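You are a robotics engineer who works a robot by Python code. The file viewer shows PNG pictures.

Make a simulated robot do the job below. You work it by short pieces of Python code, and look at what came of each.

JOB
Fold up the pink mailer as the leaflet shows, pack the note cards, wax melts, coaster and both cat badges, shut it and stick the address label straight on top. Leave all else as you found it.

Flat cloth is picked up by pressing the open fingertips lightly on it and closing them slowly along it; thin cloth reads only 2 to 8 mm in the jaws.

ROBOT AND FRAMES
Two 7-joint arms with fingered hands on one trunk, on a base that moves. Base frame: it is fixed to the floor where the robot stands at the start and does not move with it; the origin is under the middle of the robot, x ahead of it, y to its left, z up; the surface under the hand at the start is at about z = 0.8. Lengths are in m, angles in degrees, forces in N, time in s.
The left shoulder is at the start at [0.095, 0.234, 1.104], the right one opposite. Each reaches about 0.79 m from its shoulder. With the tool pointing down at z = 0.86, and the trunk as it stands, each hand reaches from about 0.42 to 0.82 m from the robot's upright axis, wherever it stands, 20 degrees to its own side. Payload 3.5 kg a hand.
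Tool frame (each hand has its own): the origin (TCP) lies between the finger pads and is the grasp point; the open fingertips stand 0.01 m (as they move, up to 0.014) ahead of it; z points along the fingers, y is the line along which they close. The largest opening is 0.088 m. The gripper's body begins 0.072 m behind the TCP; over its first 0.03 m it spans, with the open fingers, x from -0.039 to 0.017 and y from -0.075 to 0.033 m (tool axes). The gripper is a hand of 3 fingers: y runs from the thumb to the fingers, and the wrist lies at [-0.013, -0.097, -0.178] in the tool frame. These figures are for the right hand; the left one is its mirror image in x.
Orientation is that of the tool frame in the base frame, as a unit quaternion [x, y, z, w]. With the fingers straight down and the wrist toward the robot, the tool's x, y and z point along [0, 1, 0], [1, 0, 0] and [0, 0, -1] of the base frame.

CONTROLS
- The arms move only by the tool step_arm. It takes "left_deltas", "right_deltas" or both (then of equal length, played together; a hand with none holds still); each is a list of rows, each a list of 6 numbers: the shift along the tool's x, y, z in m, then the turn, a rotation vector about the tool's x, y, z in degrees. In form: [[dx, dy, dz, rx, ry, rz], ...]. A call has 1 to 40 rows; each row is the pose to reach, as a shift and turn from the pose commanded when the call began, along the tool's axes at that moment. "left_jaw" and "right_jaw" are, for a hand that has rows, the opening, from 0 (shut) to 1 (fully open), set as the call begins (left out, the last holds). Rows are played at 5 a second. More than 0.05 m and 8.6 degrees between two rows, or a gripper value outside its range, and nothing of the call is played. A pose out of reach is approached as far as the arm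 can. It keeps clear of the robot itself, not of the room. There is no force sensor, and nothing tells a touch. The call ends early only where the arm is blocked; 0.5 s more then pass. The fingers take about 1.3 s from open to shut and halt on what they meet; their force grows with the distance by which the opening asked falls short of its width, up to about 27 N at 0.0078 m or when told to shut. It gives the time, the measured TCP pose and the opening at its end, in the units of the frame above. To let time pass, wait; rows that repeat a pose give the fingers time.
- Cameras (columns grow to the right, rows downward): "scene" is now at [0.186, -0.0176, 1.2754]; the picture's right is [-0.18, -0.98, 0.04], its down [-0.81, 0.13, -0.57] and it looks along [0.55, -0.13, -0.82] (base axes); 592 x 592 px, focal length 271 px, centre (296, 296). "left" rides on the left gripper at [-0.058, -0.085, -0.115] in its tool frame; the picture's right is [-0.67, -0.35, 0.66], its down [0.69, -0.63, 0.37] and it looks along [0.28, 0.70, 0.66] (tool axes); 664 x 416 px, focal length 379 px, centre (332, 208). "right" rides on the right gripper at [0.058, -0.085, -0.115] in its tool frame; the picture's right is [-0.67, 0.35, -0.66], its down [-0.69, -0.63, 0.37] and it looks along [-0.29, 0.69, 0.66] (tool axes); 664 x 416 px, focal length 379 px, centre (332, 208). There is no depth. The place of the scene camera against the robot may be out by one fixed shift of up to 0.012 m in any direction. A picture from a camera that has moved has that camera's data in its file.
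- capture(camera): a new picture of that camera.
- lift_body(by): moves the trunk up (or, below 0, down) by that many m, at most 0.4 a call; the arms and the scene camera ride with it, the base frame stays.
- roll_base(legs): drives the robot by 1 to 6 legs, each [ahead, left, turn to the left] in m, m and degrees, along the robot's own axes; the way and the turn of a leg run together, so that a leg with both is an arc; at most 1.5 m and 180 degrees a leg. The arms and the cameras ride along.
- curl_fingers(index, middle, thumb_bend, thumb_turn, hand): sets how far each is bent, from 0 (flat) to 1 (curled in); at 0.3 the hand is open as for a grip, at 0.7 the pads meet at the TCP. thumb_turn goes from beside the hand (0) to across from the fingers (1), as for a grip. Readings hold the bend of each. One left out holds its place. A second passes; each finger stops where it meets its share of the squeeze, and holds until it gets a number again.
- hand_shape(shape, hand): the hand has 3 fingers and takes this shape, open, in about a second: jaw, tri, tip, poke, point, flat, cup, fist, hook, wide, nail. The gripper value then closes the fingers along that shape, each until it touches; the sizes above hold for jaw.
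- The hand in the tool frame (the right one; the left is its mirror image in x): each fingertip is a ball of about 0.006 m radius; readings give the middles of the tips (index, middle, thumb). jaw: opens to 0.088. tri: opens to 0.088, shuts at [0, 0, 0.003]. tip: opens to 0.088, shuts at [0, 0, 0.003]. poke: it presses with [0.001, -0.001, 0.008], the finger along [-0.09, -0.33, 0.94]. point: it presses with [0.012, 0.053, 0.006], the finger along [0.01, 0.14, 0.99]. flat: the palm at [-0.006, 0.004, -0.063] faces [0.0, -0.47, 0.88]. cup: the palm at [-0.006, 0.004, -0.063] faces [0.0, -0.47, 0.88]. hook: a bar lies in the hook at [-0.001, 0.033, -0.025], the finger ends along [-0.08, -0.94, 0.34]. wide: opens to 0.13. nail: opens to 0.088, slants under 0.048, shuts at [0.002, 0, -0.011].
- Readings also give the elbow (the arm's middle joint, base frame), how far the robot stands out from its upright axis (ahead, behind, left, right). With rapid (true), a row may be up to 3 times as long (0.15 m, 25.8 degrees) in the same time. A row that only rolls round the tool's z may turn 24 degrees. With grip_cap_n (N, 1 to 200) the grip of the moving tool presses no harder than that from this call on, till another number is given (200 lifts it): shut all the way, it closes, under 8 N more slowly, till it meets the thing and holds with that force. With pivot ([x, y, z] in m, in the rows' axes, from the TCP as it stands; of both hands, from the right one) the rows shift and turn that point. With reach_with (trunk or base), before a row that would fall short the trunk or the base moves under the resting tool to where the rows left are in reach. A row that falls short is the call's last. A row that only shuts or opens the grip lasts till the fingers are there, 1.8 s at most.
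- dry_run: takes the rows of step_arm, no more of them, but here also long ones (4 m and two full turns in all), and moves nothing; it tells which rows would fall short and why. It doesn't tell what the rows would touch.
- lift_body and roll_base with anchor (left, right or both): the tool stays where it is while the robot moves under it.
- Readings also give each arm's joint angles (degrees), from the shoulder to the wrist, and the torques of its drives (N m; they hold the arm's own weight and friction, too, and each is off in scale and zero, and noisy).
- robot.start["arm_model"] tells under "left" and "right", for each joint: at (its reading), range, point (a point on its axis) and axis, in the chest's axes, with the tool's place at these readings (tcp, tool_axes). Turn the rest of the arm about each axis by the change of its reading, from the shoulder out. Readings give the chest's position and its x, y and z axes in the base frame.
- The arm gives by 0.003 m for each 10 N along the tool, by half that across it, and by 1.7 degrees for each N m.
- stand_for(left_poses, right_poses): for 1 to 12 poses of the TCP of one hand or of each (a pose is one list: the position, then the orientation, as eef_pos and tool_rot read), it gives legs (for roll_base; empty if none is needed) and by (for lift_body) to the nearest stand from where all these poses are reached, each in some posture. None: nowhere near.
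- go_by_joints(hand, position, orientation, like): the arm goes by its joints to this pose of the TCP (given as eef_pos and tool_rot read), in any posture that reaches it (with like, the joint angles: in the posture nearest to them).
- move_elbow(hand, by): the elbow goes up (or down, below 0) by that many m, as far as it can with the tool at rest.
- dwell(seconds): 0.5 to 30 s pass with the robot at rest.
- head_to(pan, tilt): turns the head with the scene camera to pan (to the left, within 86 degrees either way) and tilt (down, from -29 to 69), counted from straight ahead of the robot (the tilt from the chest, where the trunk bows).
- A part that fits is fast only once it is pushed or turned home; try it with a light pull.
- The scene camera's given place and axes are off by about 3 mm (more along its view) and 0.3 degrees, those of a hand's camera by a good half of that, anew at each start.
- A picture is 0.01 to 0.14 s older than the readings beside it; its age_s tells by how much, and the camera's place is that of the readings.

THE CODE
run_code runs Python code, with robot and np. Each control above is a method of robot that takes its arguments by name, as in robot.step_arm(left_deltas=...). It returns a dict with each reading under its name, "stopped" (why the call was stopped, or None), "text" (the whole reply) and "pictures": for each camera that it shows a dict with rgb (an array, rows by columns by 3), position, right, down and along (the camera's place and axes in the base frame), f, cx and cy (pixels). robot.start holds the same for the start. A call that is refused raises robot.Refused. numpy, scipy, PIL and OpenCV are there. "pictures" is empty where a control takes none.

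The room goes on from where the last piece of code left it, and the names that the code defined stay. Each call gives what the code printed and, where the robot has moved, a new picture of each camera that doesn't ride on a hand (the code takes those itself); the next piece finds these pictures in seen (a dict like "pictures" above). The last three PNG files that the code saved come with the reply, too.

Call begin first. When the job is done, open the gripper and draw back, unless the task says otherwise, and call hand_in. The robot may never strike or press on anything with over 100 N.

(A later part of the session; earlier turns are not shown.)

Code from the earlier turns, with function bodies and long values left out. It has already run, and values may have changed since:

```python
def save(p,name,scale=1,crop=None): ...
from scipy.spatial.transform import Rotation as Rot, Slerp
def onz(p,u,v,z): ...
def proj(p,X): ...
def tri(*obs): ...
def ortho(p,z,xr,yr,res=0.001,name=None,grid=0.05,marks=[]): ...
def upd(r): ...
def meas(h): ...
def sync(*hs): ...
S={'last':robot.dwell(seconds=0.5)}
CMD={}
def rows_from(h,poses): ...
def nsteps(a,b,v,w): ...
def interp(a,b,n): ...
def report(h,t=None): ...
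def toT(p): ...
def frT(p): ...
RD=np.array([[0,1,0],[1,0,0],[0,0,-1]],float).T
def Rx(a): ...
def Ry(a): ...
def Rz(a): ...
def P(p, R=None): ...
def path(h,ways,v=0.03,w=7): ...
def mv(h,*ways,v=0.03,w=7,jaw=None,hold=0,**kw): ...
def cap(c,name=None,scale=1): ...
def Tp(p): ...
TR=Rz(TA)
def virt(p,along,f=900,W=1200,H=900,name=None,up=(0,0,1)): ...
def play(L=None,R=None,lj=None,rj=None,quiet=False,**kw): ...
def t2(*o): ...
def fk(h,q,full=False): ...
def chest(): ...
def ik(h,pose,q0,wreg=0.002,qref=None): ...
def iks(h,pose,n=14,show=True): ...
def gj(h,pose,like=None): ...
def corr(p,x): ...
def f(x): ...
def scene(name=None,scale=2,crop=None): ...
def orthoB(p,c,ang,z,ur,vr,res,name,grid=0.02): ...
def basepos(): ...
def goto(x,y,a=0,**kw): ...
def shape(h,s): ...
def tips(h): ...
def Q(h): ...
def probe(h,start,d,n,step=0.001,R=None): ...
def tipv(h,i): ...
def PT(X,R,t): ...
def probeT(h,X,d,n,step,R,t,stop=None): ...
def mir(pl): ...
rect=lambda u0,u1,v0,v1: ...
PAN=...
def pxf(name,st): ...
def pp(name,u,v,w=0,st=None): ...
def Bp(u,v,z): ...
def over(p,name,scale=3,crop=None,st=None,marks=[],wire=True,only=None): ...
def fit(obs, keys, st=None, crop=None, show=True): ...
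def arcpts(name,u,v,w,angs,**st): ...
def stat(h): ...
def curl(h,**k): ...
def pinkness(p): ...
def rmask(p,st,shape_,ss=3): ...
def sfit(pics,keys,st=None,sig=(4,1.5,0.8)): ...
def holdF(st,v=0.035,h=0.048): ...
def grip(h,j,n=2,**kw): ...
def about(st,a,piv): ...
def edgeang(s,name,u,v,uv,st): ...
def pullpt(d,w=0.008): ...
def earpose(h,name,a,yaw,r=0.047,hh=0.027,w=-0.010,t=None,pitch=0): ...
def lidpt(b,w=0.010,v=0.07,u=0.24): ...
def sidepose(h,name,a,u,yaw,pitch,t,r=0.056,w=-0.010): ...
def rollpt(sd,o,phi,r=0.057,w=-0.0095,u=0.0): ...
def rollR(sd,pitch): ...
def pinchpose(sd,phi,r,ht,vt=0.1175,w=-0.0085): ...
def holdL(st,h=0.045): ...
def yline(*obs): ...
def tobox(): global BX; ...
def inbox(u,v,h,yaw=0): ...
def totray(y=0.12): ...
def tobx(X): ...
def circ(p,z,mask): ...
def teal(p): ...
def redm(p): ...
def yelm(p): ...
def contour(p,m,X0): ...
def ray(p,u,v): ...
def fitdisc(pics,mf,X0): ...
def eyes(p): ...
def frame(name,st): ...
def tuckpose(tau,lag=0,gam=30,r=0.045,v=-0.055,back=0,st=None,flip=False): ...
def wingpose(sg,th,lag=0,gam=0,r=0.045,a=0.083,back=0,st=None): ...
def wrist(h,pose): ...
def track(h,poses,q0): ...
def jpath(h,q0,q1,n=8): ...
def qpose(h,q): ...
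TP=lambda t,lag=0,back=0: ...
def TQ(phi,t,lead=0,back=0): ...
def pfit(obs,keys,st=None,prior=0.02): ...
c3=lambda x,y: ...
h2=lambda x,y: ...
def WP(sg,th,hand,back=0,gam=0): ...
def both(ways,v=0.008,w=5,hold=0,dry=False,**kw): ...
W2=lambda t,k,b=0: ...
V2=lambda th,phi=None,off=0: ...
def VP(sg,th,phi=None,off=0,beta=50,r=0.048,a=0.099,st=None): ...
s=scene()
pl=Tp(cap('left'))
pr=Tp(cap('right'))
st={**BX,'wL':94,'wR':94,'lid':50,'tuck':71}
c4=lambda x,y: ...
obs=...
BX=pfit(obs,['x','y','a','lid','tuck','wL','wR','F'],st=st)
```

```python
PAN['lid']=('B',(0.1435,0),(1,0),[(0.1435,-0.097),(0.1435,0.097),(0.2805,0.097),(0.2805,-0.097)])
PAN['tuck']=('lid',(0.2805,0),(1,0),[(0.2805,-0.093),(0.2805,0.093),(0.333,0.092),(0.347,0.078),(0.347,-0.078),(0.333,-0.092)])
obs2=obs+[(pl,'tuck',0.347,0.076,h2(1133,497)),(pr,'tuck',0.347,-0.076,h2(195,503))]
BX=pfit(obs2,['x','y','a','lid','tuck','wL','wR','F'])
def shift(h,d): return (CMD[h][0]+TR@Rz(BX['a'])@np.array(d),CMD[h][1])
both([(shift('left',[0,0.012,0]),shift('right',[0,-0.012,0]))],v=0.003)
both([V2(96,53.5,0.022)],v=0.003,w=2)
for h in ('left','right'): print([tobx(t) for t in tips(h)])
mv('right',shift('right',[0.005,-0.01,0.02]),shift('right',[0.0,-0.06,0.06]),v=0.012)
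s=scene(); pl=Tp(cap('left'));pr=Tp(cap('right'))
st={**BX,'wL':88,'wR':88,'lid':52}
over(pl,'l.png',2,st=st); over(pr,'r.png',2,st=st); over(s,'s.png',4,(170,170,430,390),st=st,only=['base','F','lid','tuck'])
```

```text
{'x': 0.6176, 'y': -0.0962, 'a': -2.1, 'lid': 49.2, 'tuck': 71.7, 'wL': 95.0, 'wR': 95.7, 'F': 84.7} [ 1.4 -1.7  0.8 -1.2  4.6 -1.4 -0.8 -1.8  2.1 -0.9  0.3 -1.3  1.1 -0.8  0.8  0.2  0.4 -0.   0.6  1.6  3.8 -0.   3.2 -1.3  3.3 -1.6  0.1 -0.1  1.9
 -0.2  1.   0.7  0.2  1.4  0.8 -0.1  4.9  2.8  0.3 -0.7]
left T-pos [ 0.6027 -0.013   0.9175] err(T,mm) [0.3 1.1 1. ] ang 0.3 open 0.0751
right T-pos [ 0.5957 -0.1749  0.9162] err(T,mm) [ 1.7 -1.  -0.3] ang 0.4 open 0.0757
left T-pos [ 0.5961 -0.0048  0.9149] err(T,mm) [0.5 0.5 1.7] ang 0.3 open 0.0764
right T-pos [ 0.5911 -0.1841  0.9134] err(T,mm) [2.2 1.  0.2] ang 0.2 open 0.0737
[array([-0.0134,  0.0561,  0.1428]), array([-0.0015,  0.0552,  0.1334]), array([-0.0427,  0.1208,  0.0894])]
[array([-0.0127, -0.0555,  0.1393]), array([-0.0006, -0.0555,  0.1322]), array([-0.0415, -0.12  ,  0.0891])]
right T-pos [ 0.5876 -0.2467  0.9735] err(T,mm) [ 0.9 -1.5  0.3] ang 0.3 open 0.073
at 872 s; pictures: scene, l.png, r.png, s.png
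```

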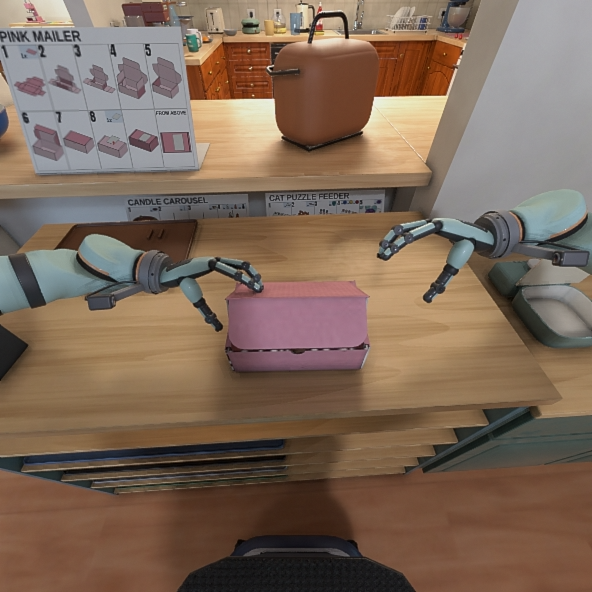

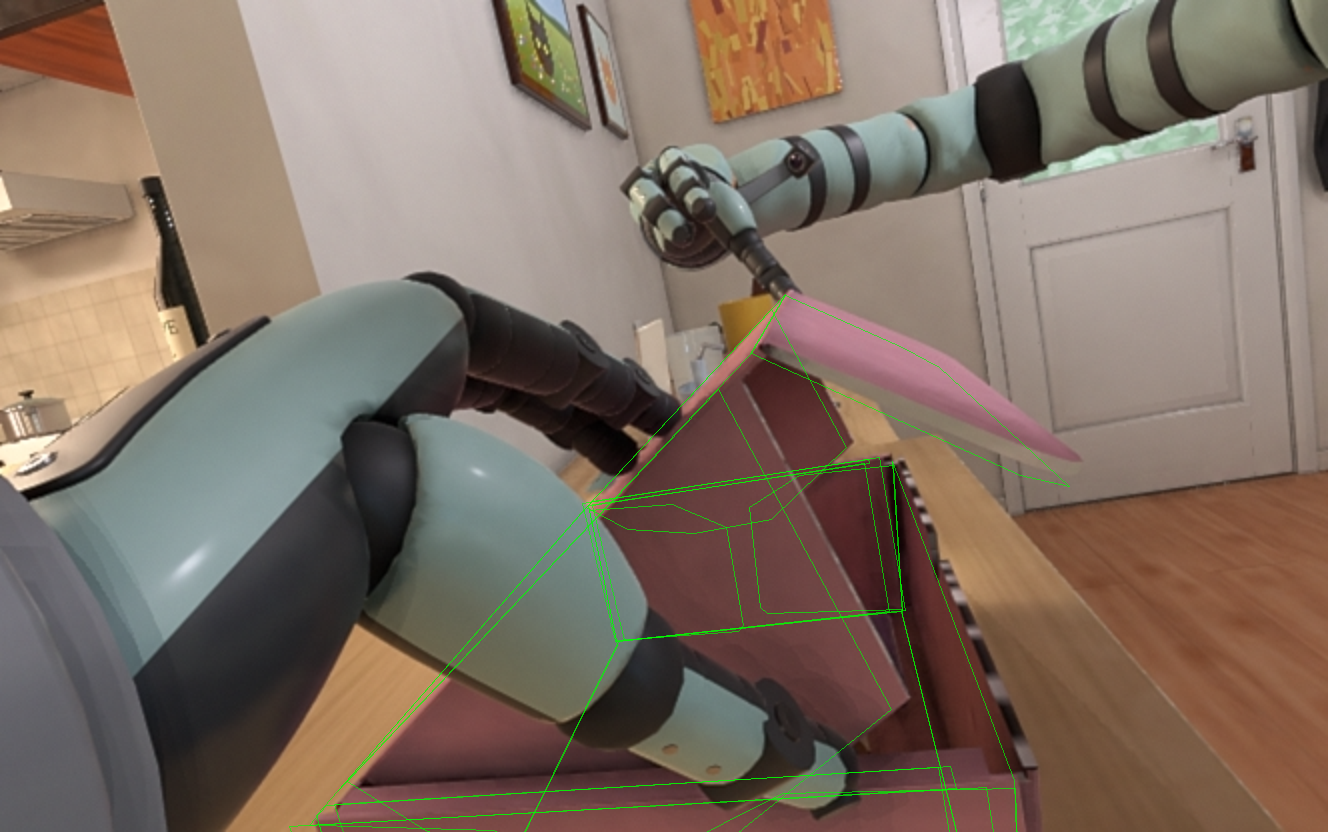

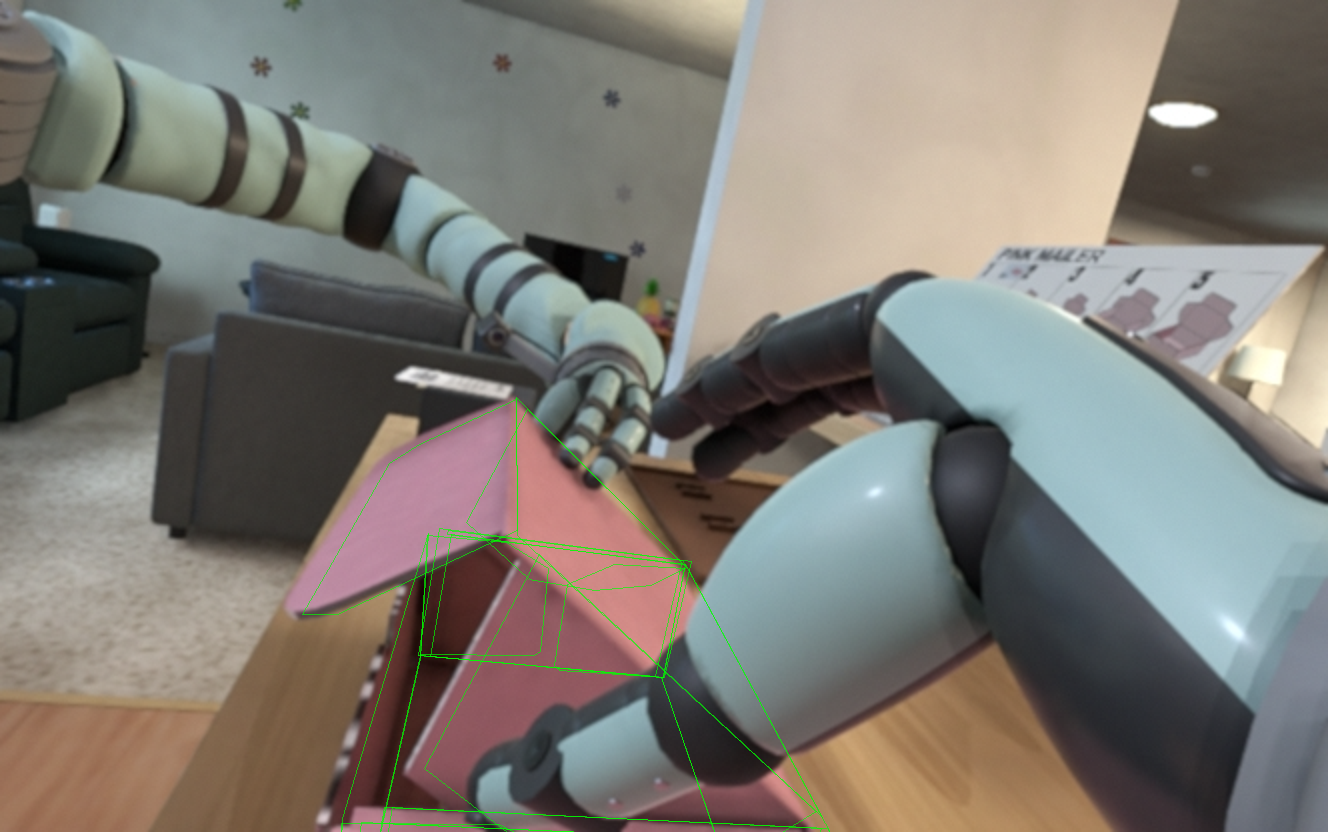

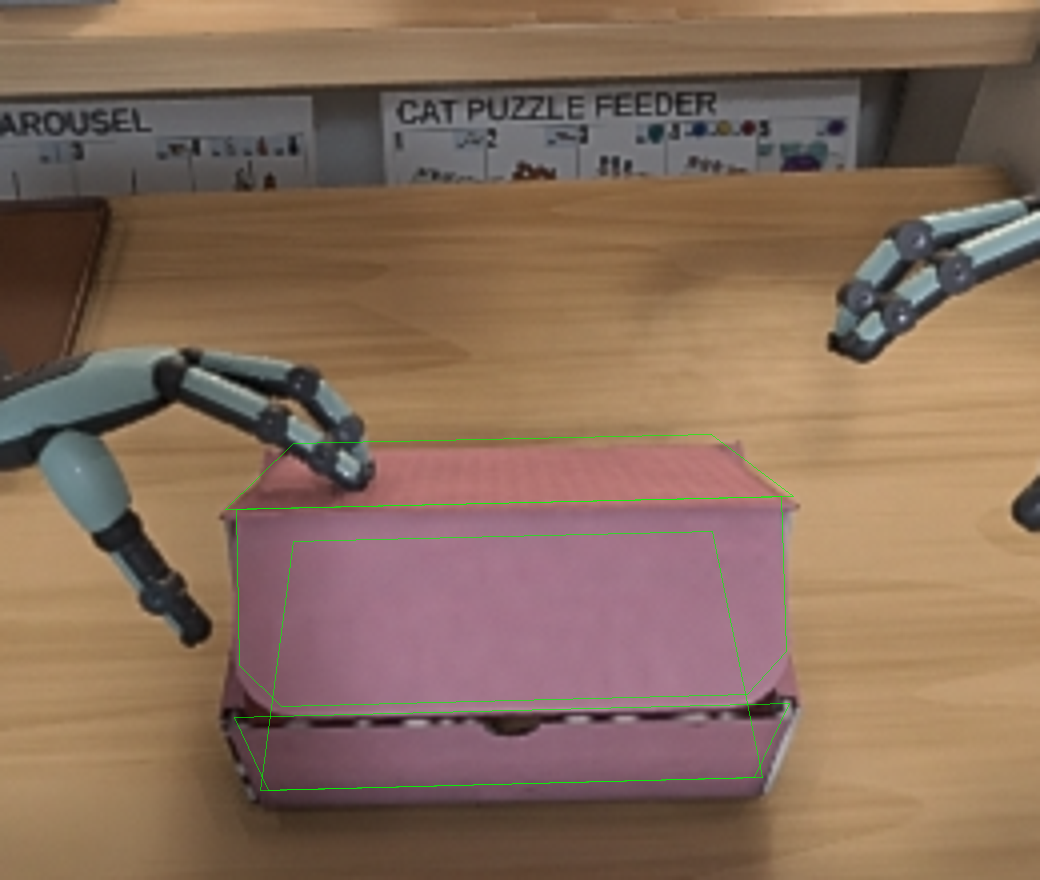

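```python
obs=[(s,'lid',0.2805,0.097,c4(222,516)),(s,'lid',0.2805,-0.097,c4(799,507)),
(s,'base',-0.0705,0.1085,c4(255,802)),(s,'base',-0.0705,-0.1085,c4(766,795)),(s,'F',-0.1425,0.105,c4(232,727)),(s,'F',-0.1425,-0.105,c4(792,712)),
(pl,'wL',0.25,0.161,h2(909,698)),(pl,'lid',0.2805,0.097,h2(762,347)),(pl,'F',-0.1425,-0.105,h2(903,461)),(pl,'F',-0.1425,0.105,h2(1025,772)),(pl,'wR',0.25,-0.161,h2(852,443)),(pl,'tuck',0.347,0.076,h2(1077,468)),
(pr,'wR',0.25,-0.161,h2(407,772)),(pr,'lid',0.2805,-0.097,h2(503,540)),(pr,'lid',0.2805,0.097,h2(513,402)),(pr,'tuck',0.347,-0.076,h2(295,610))]
BX=pfit(obs,['x','y','a','lid','tuck','wL','wR','F'],st=st)
JT=0.745
def TK(tau,phi,off=0,r=0.04,v=-0.002,ang=42.3):
    st={**BX,'lid':phi,'tuck':tau}
    X=pp('tuck',0.2805+r,v,-0.008-off,st); F=frame('lid',st); b=np.radians(ang)
    z=F@np.array([-np.sin(b),0,np.cos(b)]); y=F@np.array([-np.cos(b),0,-np.sin(b)]); R=np.c_[np.cross(y,z),y,z]
    return PT(X,R,np.array([0,-0.039,0.002]))
L0=BX['lid']
upT=lambda ps,d:(ps[0]+[0,0,d],ps[1])
ways=[P([0.57,-0.20,1.0],Rz(40)@Ry(-5)@RD),upT(TK(70,L0,0.012),0.035),TK(70,L0,0.012),TK(90,L0),TK(109,L0),TK(109,67)]
print(robot.dry_run(right_deltas=rows_from('right',ways))['text'][:500])
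track('right',ways,Q('right'))
for w_ in ways[2:]:
    p_,R_=w_; print([tobx(toT(p_+R_@np.array(t))) for t in ([0.005,0.039,0.003],[0,-0.039,0.002])])
for ph,ta in ((L0,70),(L0,106),(58,106),(62,106),(67,106)): print(ph,ta,tobx(pp('tuck',0.347,0,0,{**BX,'lid':ph,'tuck':ta})))
print(tobx(pp('F',-0.1425,0)))
```

```text
{'x': 0.6138, 'y': -0.0982, 'a': -2.5, 'lid': 51.5, 'tuck': 72.0, 'wL': 88.1, 'wR': 86.6, 'F': 85.4} [ 1.7 -0.7  0.6 -1.   2.  -0.6  0.6 -1.5  1.4 -1.1  0.9 -0.1 -1.5  0.1  0.6  0.1 -1.1 -0.8  0.5  0.9  1.6 -0.4  0.2  2.9  0.3  0.   0.7 -3.6 -0.7
 -3.1 -2.6 -0.8]
right hand would fall short: row 2, 3, 4, 5, 6 (row 2: joint 5, 7 at its end (1 is at the shoulder); short by 0.082 m and 35.0 degrees; another posture of the arm reaches the last pose; with reach_with the robot looks for a place from which the rows are in reach)
right fingertips at the last pose, as now bent (base frame): [[0.565, -0.275, 0.911], [0.561, -0.288, 0.911], [0.487, -0.252, 0.88]]
    [ 166.   66. -146.  122.  -46.   21.  171.] 6.7 5.0 m 1 el [ 0.316 -0.452  1.307] wr [ 0.492 -0.282  1.169]
    [ 169.   35. -129.  123.  101.  -50.  127.] 0.1 0.0 m 1 el [ 0.337 -0.291  1.345] wr [ 0.45  -0.106  1.157]
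    [ 165.   32. -130.  124.   92.  -50.  136.] 0.0 0.0 m 5 el [ 0.356 -0.277  1.332] wr [ 0.45  -0.106  1.122]
    [ 161.   30. -131.  122.   87.  -50.  139.] 0.0 0.0 m 9 el [ 0.376 -0.271  1.318] wr [ 0.464 -0.107  1.1  ]
    [ 159.   29. -131.  121.   85.  -50.  139.] 0.0 0.0 m 11 el [ 0.385 -0.27   1.31 ] wr [ 0.474 -0.107  1.092]
    [ 148.   27. -124.  129.   73.  -83.  171.] 0.0 0.0 m 1 el [ 0.427 -0.265  1.267] wr [ 0.424 -0.105  1.029]
[array([-0.0099,  0.003 ,  0.1569]), array([-0.0876, -0.002 ,  0.15  ])]
[array([0.0042, 0.003 , 0.1349]), array([-0.0735, -0.002 ,  0.128 ])]
[array([0.0148, 0.003 , 0.1266]), array([-0.0629, -0.002 ,  0.1196])]
[array([0.0027, 0.003 , 0.1108]), array([-0.0704, -0.002 ,  0.0834])]
51.53024476780262 70 [-0.0987  0.      0.1187]
51.53024476780262 106 [-0.0665  0.      0.0931]
58 106 [-0.0678  0.      0.0779]
62 106 [-0.0678 -0.      0.0685]
67 106 [-0.0668  0.      0.0568]
[-0.0754  0.      0.0728]
at 872 s; pictures: scene
```

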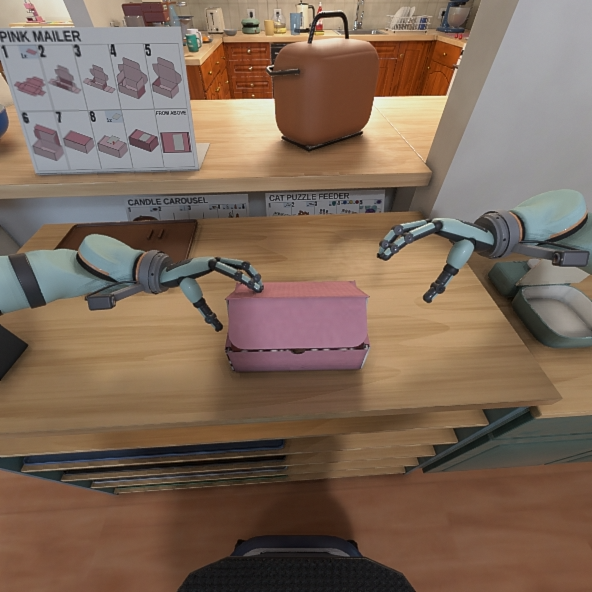

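```python
pre=P([0.54,-0.33,1.06],Rz(50)@Ry(-10)@RD)
sols=iks('right',pre,n=12)
print(Q('right'))
for so in sols[:3]:
    print(so['q']); jpath('right',Q('right'),so['q'],6)
    track('right',ways,so['q'])
```

```text
{'q': array([ 16., 121.,  16., 116., -51.,  54., 139.]), 'ep': np.float64(0.0), 'ea': np.float64(0.0), 'margin': 26, 'elbow': array([ 0.212, -0.564,  1.203])}
   {'q': array([ 53.,  85.,   1., 119., 136., -90.,  25.]), 'ep': np.float64(0.0), 'ea': np.float64(0.0), 'margin': 25, 'elbow': array([ 0.29 , -0.593,  1.058])}
   {'q': array([ 79., 106., -39., 120., -72.,  65., 149.]), 'ep': np.float64(0.0), 'ea': np.float64(0.0), 'margin': 23, 'elbow': array([ 0.236, -0.589,  1.149])}
   {'q': array([  21.,  145.,   -6.,  116., -162.,  -45.,  -52.]), 'ep': np.float64(0.0), 'ea': np.float64(0.0), 'margin': 2, 'elbow': array([ 0.195, -0.483,  1.292])}
[72.8, 74.7, -57.1, 92.4, -30.9, 74.5, 104.6]
[ 16. 121.  16. 116. -51.  54. 139.]
    tcp [ 0.583 -0.245  0.976] el [ 0.362 -0.558  1.04 ]
    tcp [ 0.58  -0.299  0.992] el [ 0.312 -0.585  1.051]
    tcp [ 0.57  -0.341  1.012] el [ 0.266 -0.598  1.077]
    tcp [ 0.558 -0.363  1.034] el [ 0.231 -0.599  1.115]
    tcp [ 0.547 -0.359  1.053] el [ 0.212 -0.586  1.16 ]
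    tcp [ 0.539 -0.33   1.06 ] el [ 0.212 -0.563  1.204]
    [-14. 146.  39. 118. -49.  27. 171.] 8.6 4.4 m 1 el [ 0.293 -0.472  1.269] wr [ 0.492 -0.282  1.169]
    [-51. 146.  90. 129.  90. -73. 116.] 58.5 14.4 m 1 el [ 0.358 -0.485  1.2  ] wr [ 0.45  -0.106  1.157]
    [-57. 146.  90. 131.  83. -72. 118.] 62.8 15.0 m 1 el [ 0.366 -0.49   1.181] wr [ 0.45  -0.106  1.122]
    [-62. 146.  90. 130.  77. -70. 117.] 68.1 15.8 m 1 el [ 0.37  -0.495  1.165] wr [ 0.464 -0.107  1.1  ]
    [-64. 146.  90. 129.  74. -68. 116.] 71.2 16.2 m 1 el [ 0.371 -0.497  1.158] wr [ 0.474 -0.107  1.092]
    [-65. 146.  83. 136.  53. -71. 129.] 76.2 17.1 m 1 el [ 0.372 -0.499  1.152] wr [ 0.424 -0.105  1.029]
[ 53.  85.   1. 119. 136. -90.  25.]
    tcp [ 0.583 -0.245  0.976] el [ 0.362 -0.558  1.04 ]
    tcp [ 0.66  -0.244  1.086] el [ 0.349 -0.566  1.041]
    tcp [ 0.714 -0.291  1.146] el [ 0.334 -0.574  1.044]
    tcp [ 0.716 -0.327  1.134] el [ 0.319 -0.581  1.048]
    tcp [ 0.65  -0.328  1.091] el [ 0.304 -0.588  1.053]
    tcp [ 0.539 -0.331  1.059] el [ 0.288 -0.593  1.059]
    [  77.   62.  -28.  126.  109. -100.   63.] 0.0 0.0 m 18 el [ 0.409 -0.519  1.029] wr [ 0.492 -0.282  1.169]
    [ 113.   44.  -68.  123.  108. -124.  143.] 0.0 0.0 m 21 el [ 0.477 -0.391  1.145] wr [ 0.45  -0.106  1.157]
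    [ 109.   43.  -70.  125.  103. -124.  145.] 0.0 0.0 m 19 el [ 0.483 -0.391  1.12 ] wr [ 0.45  -0.106  1.122]
    [ 105.   42.  -70.  123.   97. -122.  142.] 0.0 0.0 m 21 el [ 0.486 -0.393  1.096] wr [ 0.464 -0.107  1.1  ]
    [ 103.   41.  -70.  121.   94. -121.  139.] 0.0 0.0 m 23 el [ 0.487 -0.394  1.085] wr [ 0.474 -0.107  1.092]
    [ 100.   38.  -80.  130.   80. -133.  156.] 0.0 0.0 m 14 el [ 0.491 -0.382  1.061] wr [ 0.424 -0.105  1.029]
[ 79. 106. -39. 120. -72.  65. 149.]
    tcp [ 0.583 -0.245  0.976] el [ 0.362 -0.558  1.04 ]
    tcp [ 0.572 -0.263  0.991] el [ 0.341 -0.57   1.065]
    tcp [ 0.563 -0.281  1.006] el [ 0.318 -0.58   1.088]
    tcp [ 0.555 -0.3    1.022] el [ 0.292 -0.586  1.111]
    tcp [ 0.549 -0.318  1.04 ] el [ 0.264 -0.59   1.131]
    tcp [ 0.542 -0.335  1.061] el [ 0.234 -0.589  1.15 ]
    [  71.   52.  -19.  126. -146.  116.  171.] 0.1 0.0 m 1 el [ 0.425 -0.491  0.984] wr [ 0.492 -0.282  1.169]
    [  97.   37.  -39.  101. -163.  144.  171.] 54.7 33.3 m 1 el [ 0.49  -0.386  1.065] wr [ 0.45  -0.106  1.157]
    [  87.   36.  -34.  105. -163.  138.  171.] 57.3 35.5 m 1 el [ 0.483 -0.398  1.015] wr [ 0.45  -0.106  1.122]
    [  82.   35.  -32.  104. -163.  132.  171.] 55.7 35.8 m 1 el [ 0.476 -0.401  0.985] wr [ 0.464 -0.107  1.1  ]
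    [  80.   34.  -32.  103. -163.  129.  171.] 54.1 35.5 m 1 el [ 0.474 -0.4    0.976] wr [ 0.474 -0.107  1.092]
    [  40.   26.  -12.  127. -163.   90.  171.] 60.8 40.6 m 1 el [ 0.34  -0.418  0.81 ] wr [ 0.424 -0.105  1.029]
at 872 s; pictures: none, as the robot has not moved
```

```python
gj('right',pre,[53,85,1,119,136,-90,25])
def TK(tau,phi,off=0,r=0.04,v=-0.006,ang=42.3,yaw=15):
    st={**BX,'lid':phi,'tuck':tau}
    X=pp('tuck',0.2805+r,v,-0.008-off,st); F=frame('lid',st); b=np.radians(ang)
    z=F@np.array([-np.sin(b),0,np.cos(b)]); y=F@np.array([-np.cos(b),0,-np.sin(b)]); R=Rz(yaw)@np.c_[np.cross(y,z),y,z]
    return PT(X,R,np.array([0,-0.039,0.002]))
ways=[P([0.56,-0.20,1.01],Rz(35)@Ry(-8)@RD),upT(TK(70,L0,0.012),0.035),TK(70,L0,0.012),TK(90,L0),TK(109,L0),TK(109,67)]
print(robot.dry_run(right_deltas=rows_from('right',ways))['text'][:500])
```

```text
right T-pos [ 0.539  -0.3296  1.0596] err(T,mm) [-1.   0.4 -0.4] ang 0.2 open 0.073
None [53.0, 92.5, -3.0, 119.5, 138.2, -80.6, 18.9]
every row is in reach
right fingertips at the last pose, as now bent (base frame): [[0.566, -0.259, 0.911], [0.565, -0.272, 0.911], [0.484, -0.257, 0.88]]
at 875 s; pictures: scene
```

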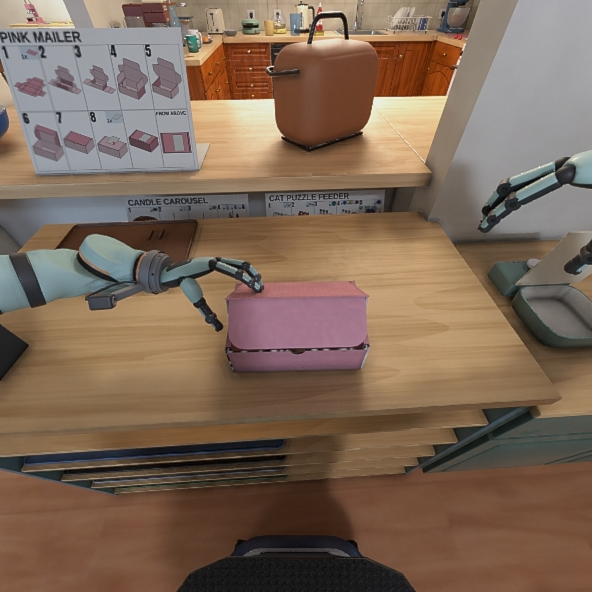

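```python
mv('right',*ways[:2],v=0.02,jaw=JT)
mv('right',ways[2],v=0.008)
print(Q('right'),[tobx(t) for t in tips('right')])
mv('right',TK(74,L0,0.002),TK(90,L0),TK(108,L0),v=0.004)
print(Q('right'),[tobx(t) for t in tips('right')])
s=scene(); pl=Tp(cap('left'));pr=Tp(cap('right'))
st={**BX,'tuck':106}
over(pl,'l.png',2,st=st,only=['F','lid','tuck','wL','wR']); over(pr,'r.png',2,st=st,only=['F','lid','tuck']); over(s,'s.png',4,(170,170,430,390),st=st,only=['base','F','lid','tuck'])
```

```text
right T-pos [ 0.5647 -0.0925  0.9878] err(T,mm) [ 1.1 -0.6 -1.8] ang 0.1 open 0.0668
right T-pos [ 0.5645 -0.0903  0.9537] err(T,mm) [ 0.9  1.7 -0.9] ang 0.2 open 0.0668
[104.4, 46.2, -65.9, 127.6, 93.9, -111.0, 123.1] [array([-0.0135,  0.0205,  0.1561]), array([-0.0093,  0.0079,  0.1558]), array([-0.0865, -0.0033,  0.1477])]
right T-pos [ 0.5861 -0.0932  0.9255] err(T,mm) [-1.7 -0.1  0.9] ang 0.2 open 0.0659
[99.2, 45.1, -66.7, 124.3, 86.5, -107.6, 118.0] [array([0.0081, 0.0185, 0.1278]), array([0.0123, 0.006 , 0.1275]), array([-0.0678, -0.0068,  0.1205])]
at 883 s; pictures: scene, l.png, r.png, s.png
```

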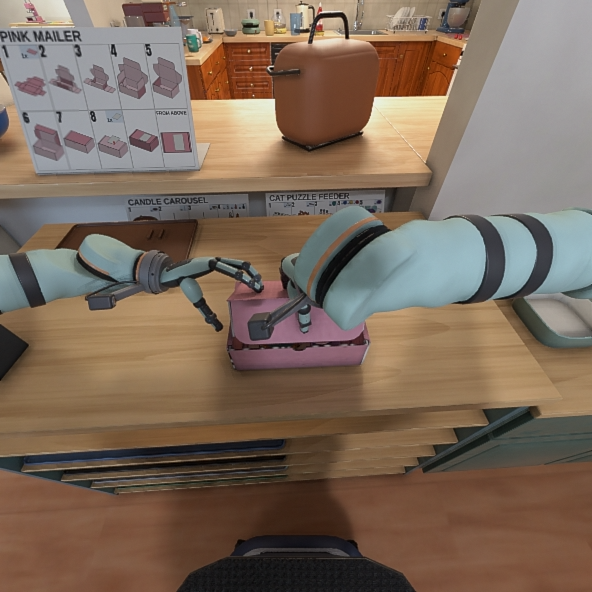

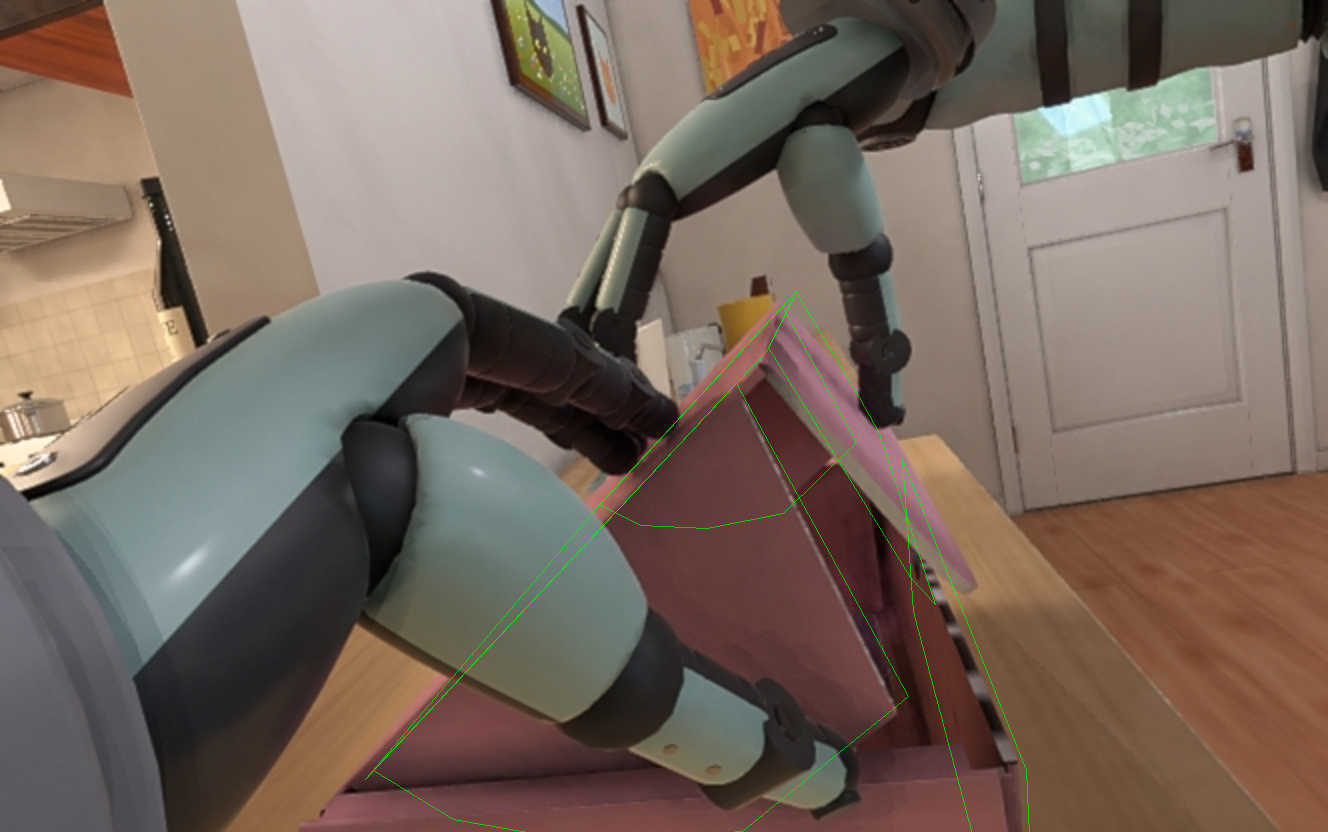

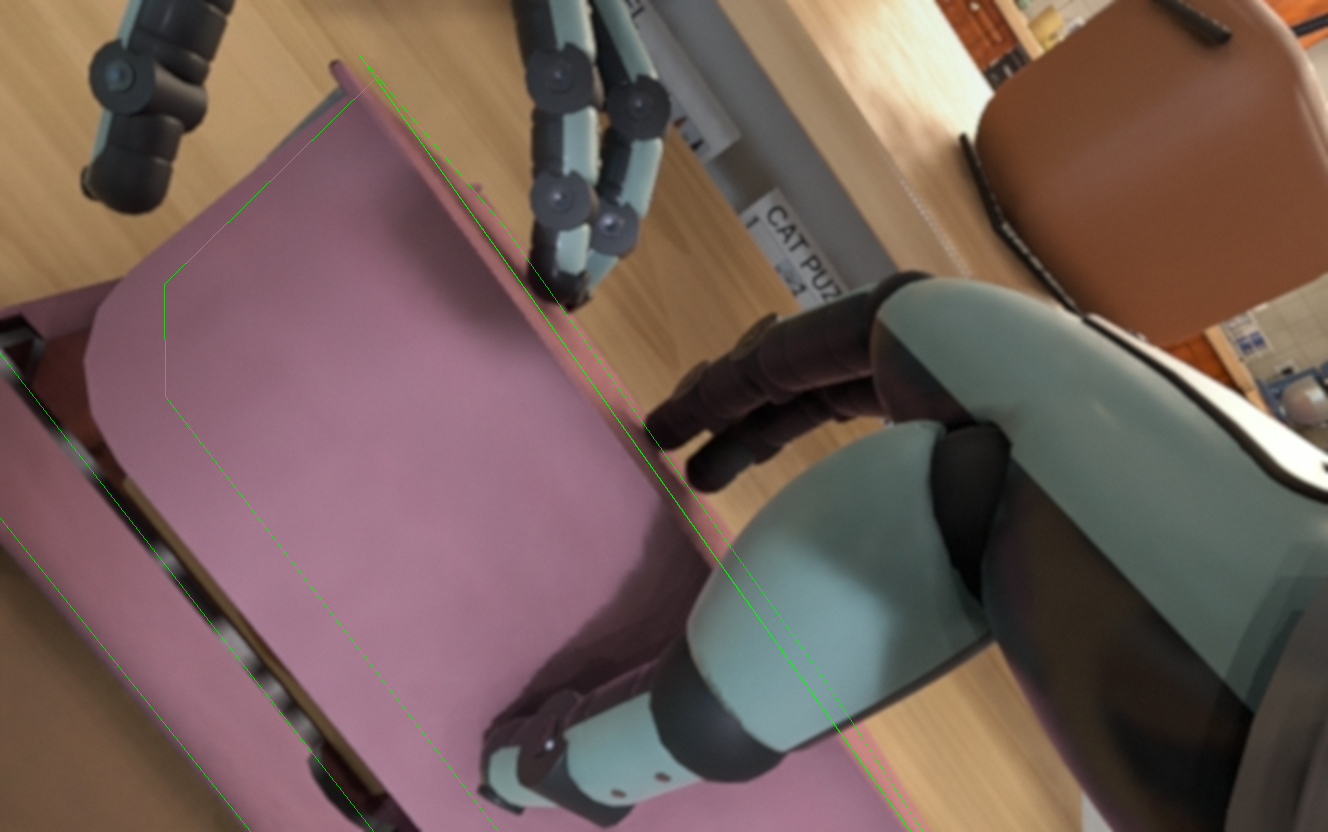

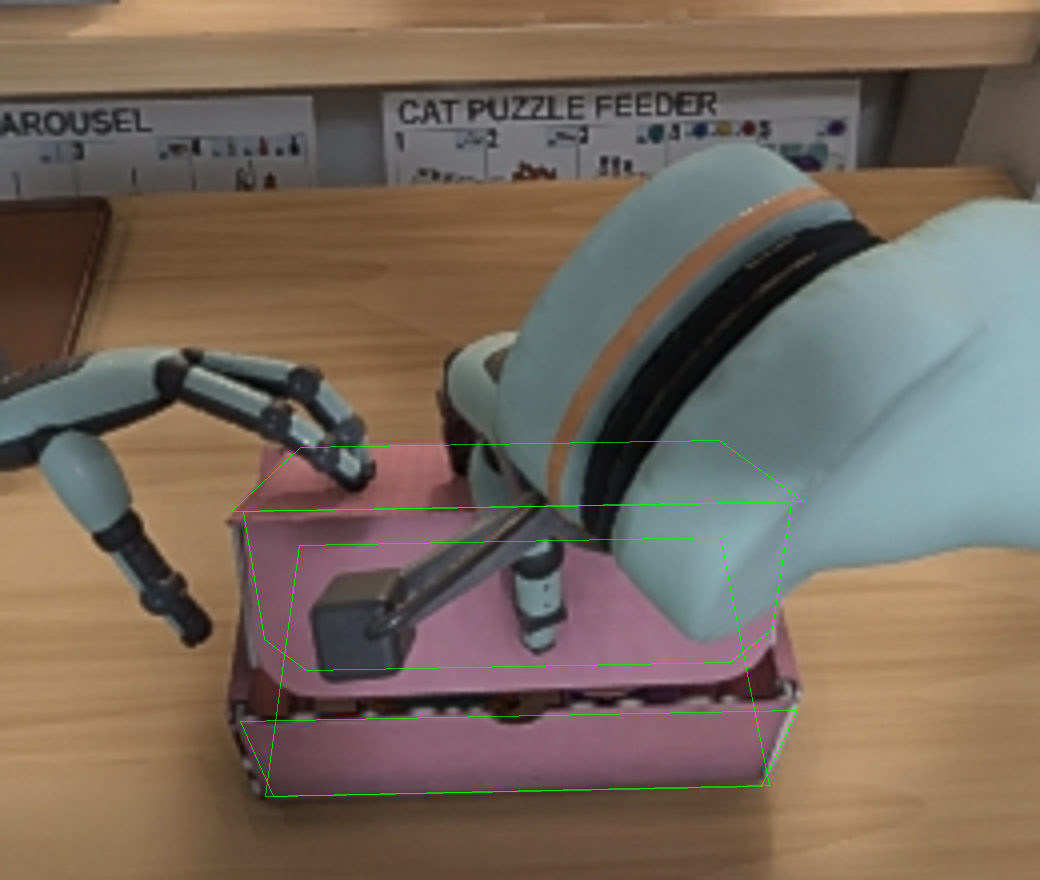

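```python
obs=[(s,'lid',0.2805,0.097,c4(228,521)),
(s,'base',-0.0705,0.1085,c4(260,797)),(s,'base',-0.0705,-0.1085,c4(768,788)),(s,'F',-0.1425,0.105,c4(238,718)),(s,'F',-0.1425,-0.105,c4(795,704)),
(pl,'wL',0.25,0.161,h2(896,713)),(pl,'lid',0.2805,0.097,h2(762,365)),(pl,'F',-0.1425,0.105,h2(1010,765)),(pl,'wR',0.25,-0.161,h2(838,458)),(pl,'tuck',0.347,0.076,h2(968,590)),
(pr,'lid',0.2805,0.097,h2(336,66)),(pr,'tuck',0.347,0.072,h2(92,415))]
BX=pfit(obs,['x','y','a','lid','tuck','F'],st=st)
over(pl,'l.png',2,only=['F','lid','tuck','wL','wR']); over(pr,'r.png',2,only=['F','lid','tuck'])
def inlid(X,st=None):
    R_,t_=pxf('lid',st or BX); q=R_.T@(np.array(X)-t_); return np.round([q[0]-0.1435,q[1],q[2]],4)
def intuck(X,st=None):
    R_,t_=pxf('tuck',st or BX); q=R_.T@(np.array(X)-t_); return np.round([q[0]-0.2805,q[1],q[2]],4)
print('L',[inlid(t) for t in tips('left')]);print('R',[inlid(t) for t in tips('right')],intuck(tips('right')[2]),S['last']['right_fingertips'])
print(tobx(pp('tuck',0.347,0)),tobx(pp('F',-0.1425,0)))
```

```text
{'x': 0.6178, 'y': -0.0965, 'a': -1.9, 'lid': 52.9, 'tuck': 95.5, 'F': 85.4} [ 0.5 -1.5  0.8 -1.2 -0.7 -2.7  0.1 -0.8 -0.7 -1.3  0.4  1.   1.   1.   0.3  5.1  4.6 -3.4  3.5  0.2  7.8 -2.6 23.5  9.5]
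L [array([ 0.1051,  0.0584, -0.0075]), array([ 0.0912,  0.0568, -0.0086]), array([0.0993, 0.1227, 0.0509])]
R [array([ 0.0822,  0.0167, -0.008 ]), array([ 0.0787,  0.0041, -0.0102]), array([ 0.1403, -0.0078,  0.0417])] [ 0.0412 -0.0078 -0.0073] [[0.0049, 0.0385, 0.0029], [-0.0083, 0.0393, 0.0032], [0.0002, -0.0417, 0.0021]]
[-0.078  -0.      0.0949] [-0.0754 -0.      0.0728]
at 883 s; pictures: l.png, r.png
```

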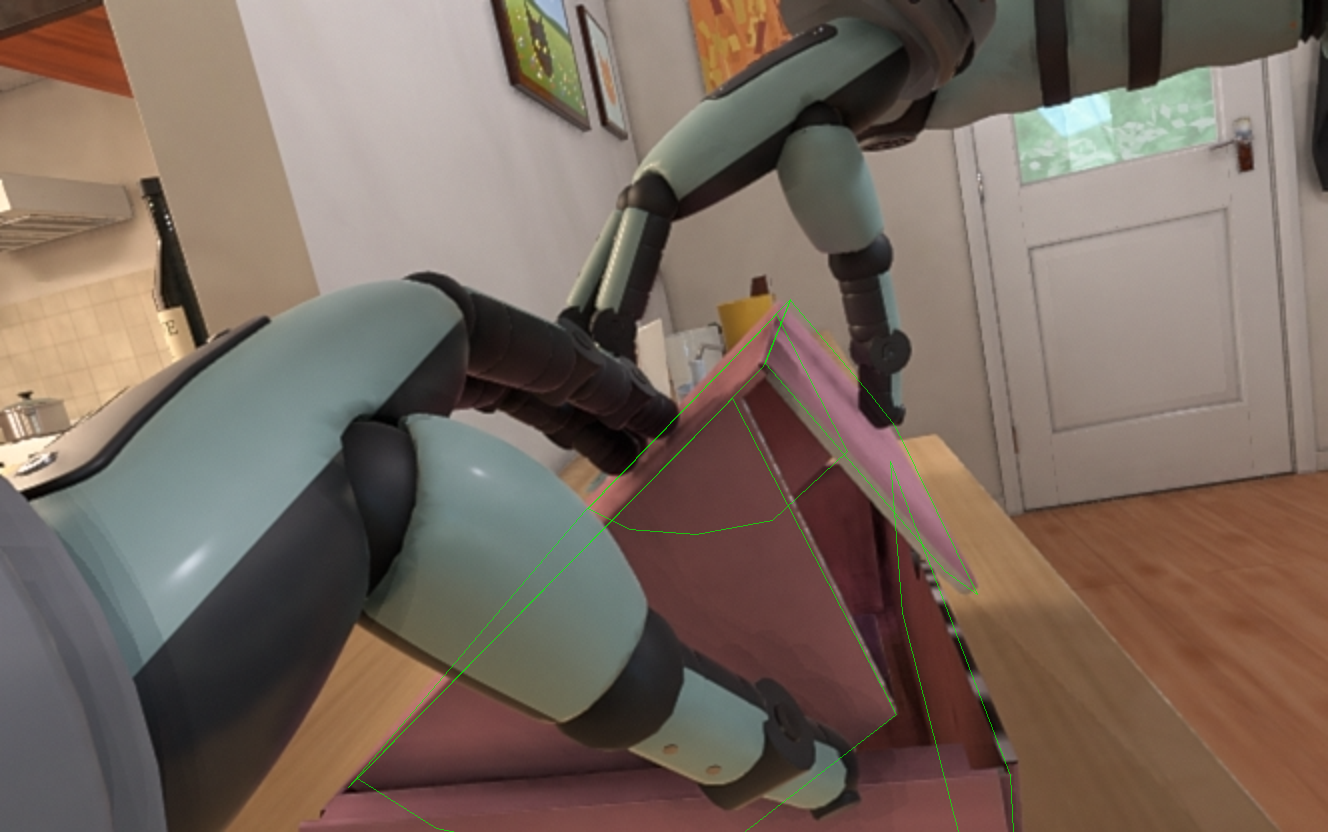

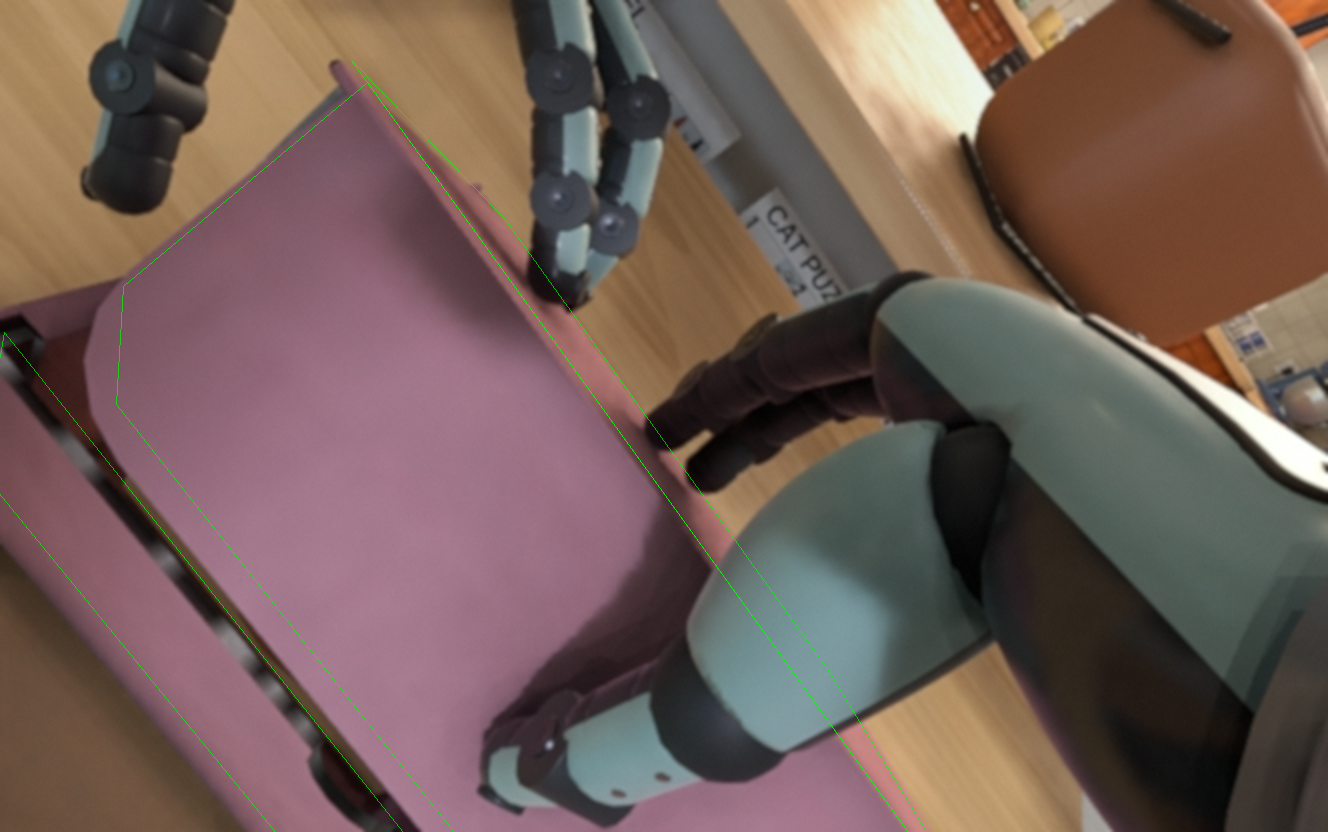

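```python
def rotlid(ps,d,st=None):
    st=st or BX; c=frT(pp('lid',0.1435,0,0,st)); ax=TR@Rz(st['a'])@np.array([0,-1.,0]); Rm=Rot.from_rotvec(ax*np.radians(d)).as_matrix()
    return (c+Rm@(ps[0]-c),Rm@ps[1])
both([(rotlid(CMD['left'],3),TK(113,55.5,r=0.041))],v=0.002,w=1)
s=scene(); pl=Tp(cap('left'));pr=Tp(cap('right'))
st={**BX,'tuck':104,'lid':56}
over(pl,'l.png',2,st=st,only=['F','lid','tuck','wL','wR']); save(pr,'r.png',2); over(s,'s.png',4,(170,170,430,390),st=st,only=['base','F','lid','tuck'])
```

```text
left T-pos [ 0.5925 -0.0041  0.9082] err(T,mm) [-1.1  1.2 -0.1] ang 0.5 open 0.0763
right T-pos [ 0.5908 -0.0911  0.9166] err(T,mm) [-0.6  0.7  0.8] ang 0.2 open 0.0645
at 886 s; pictures: scene, l.png, r.png, s.png
```

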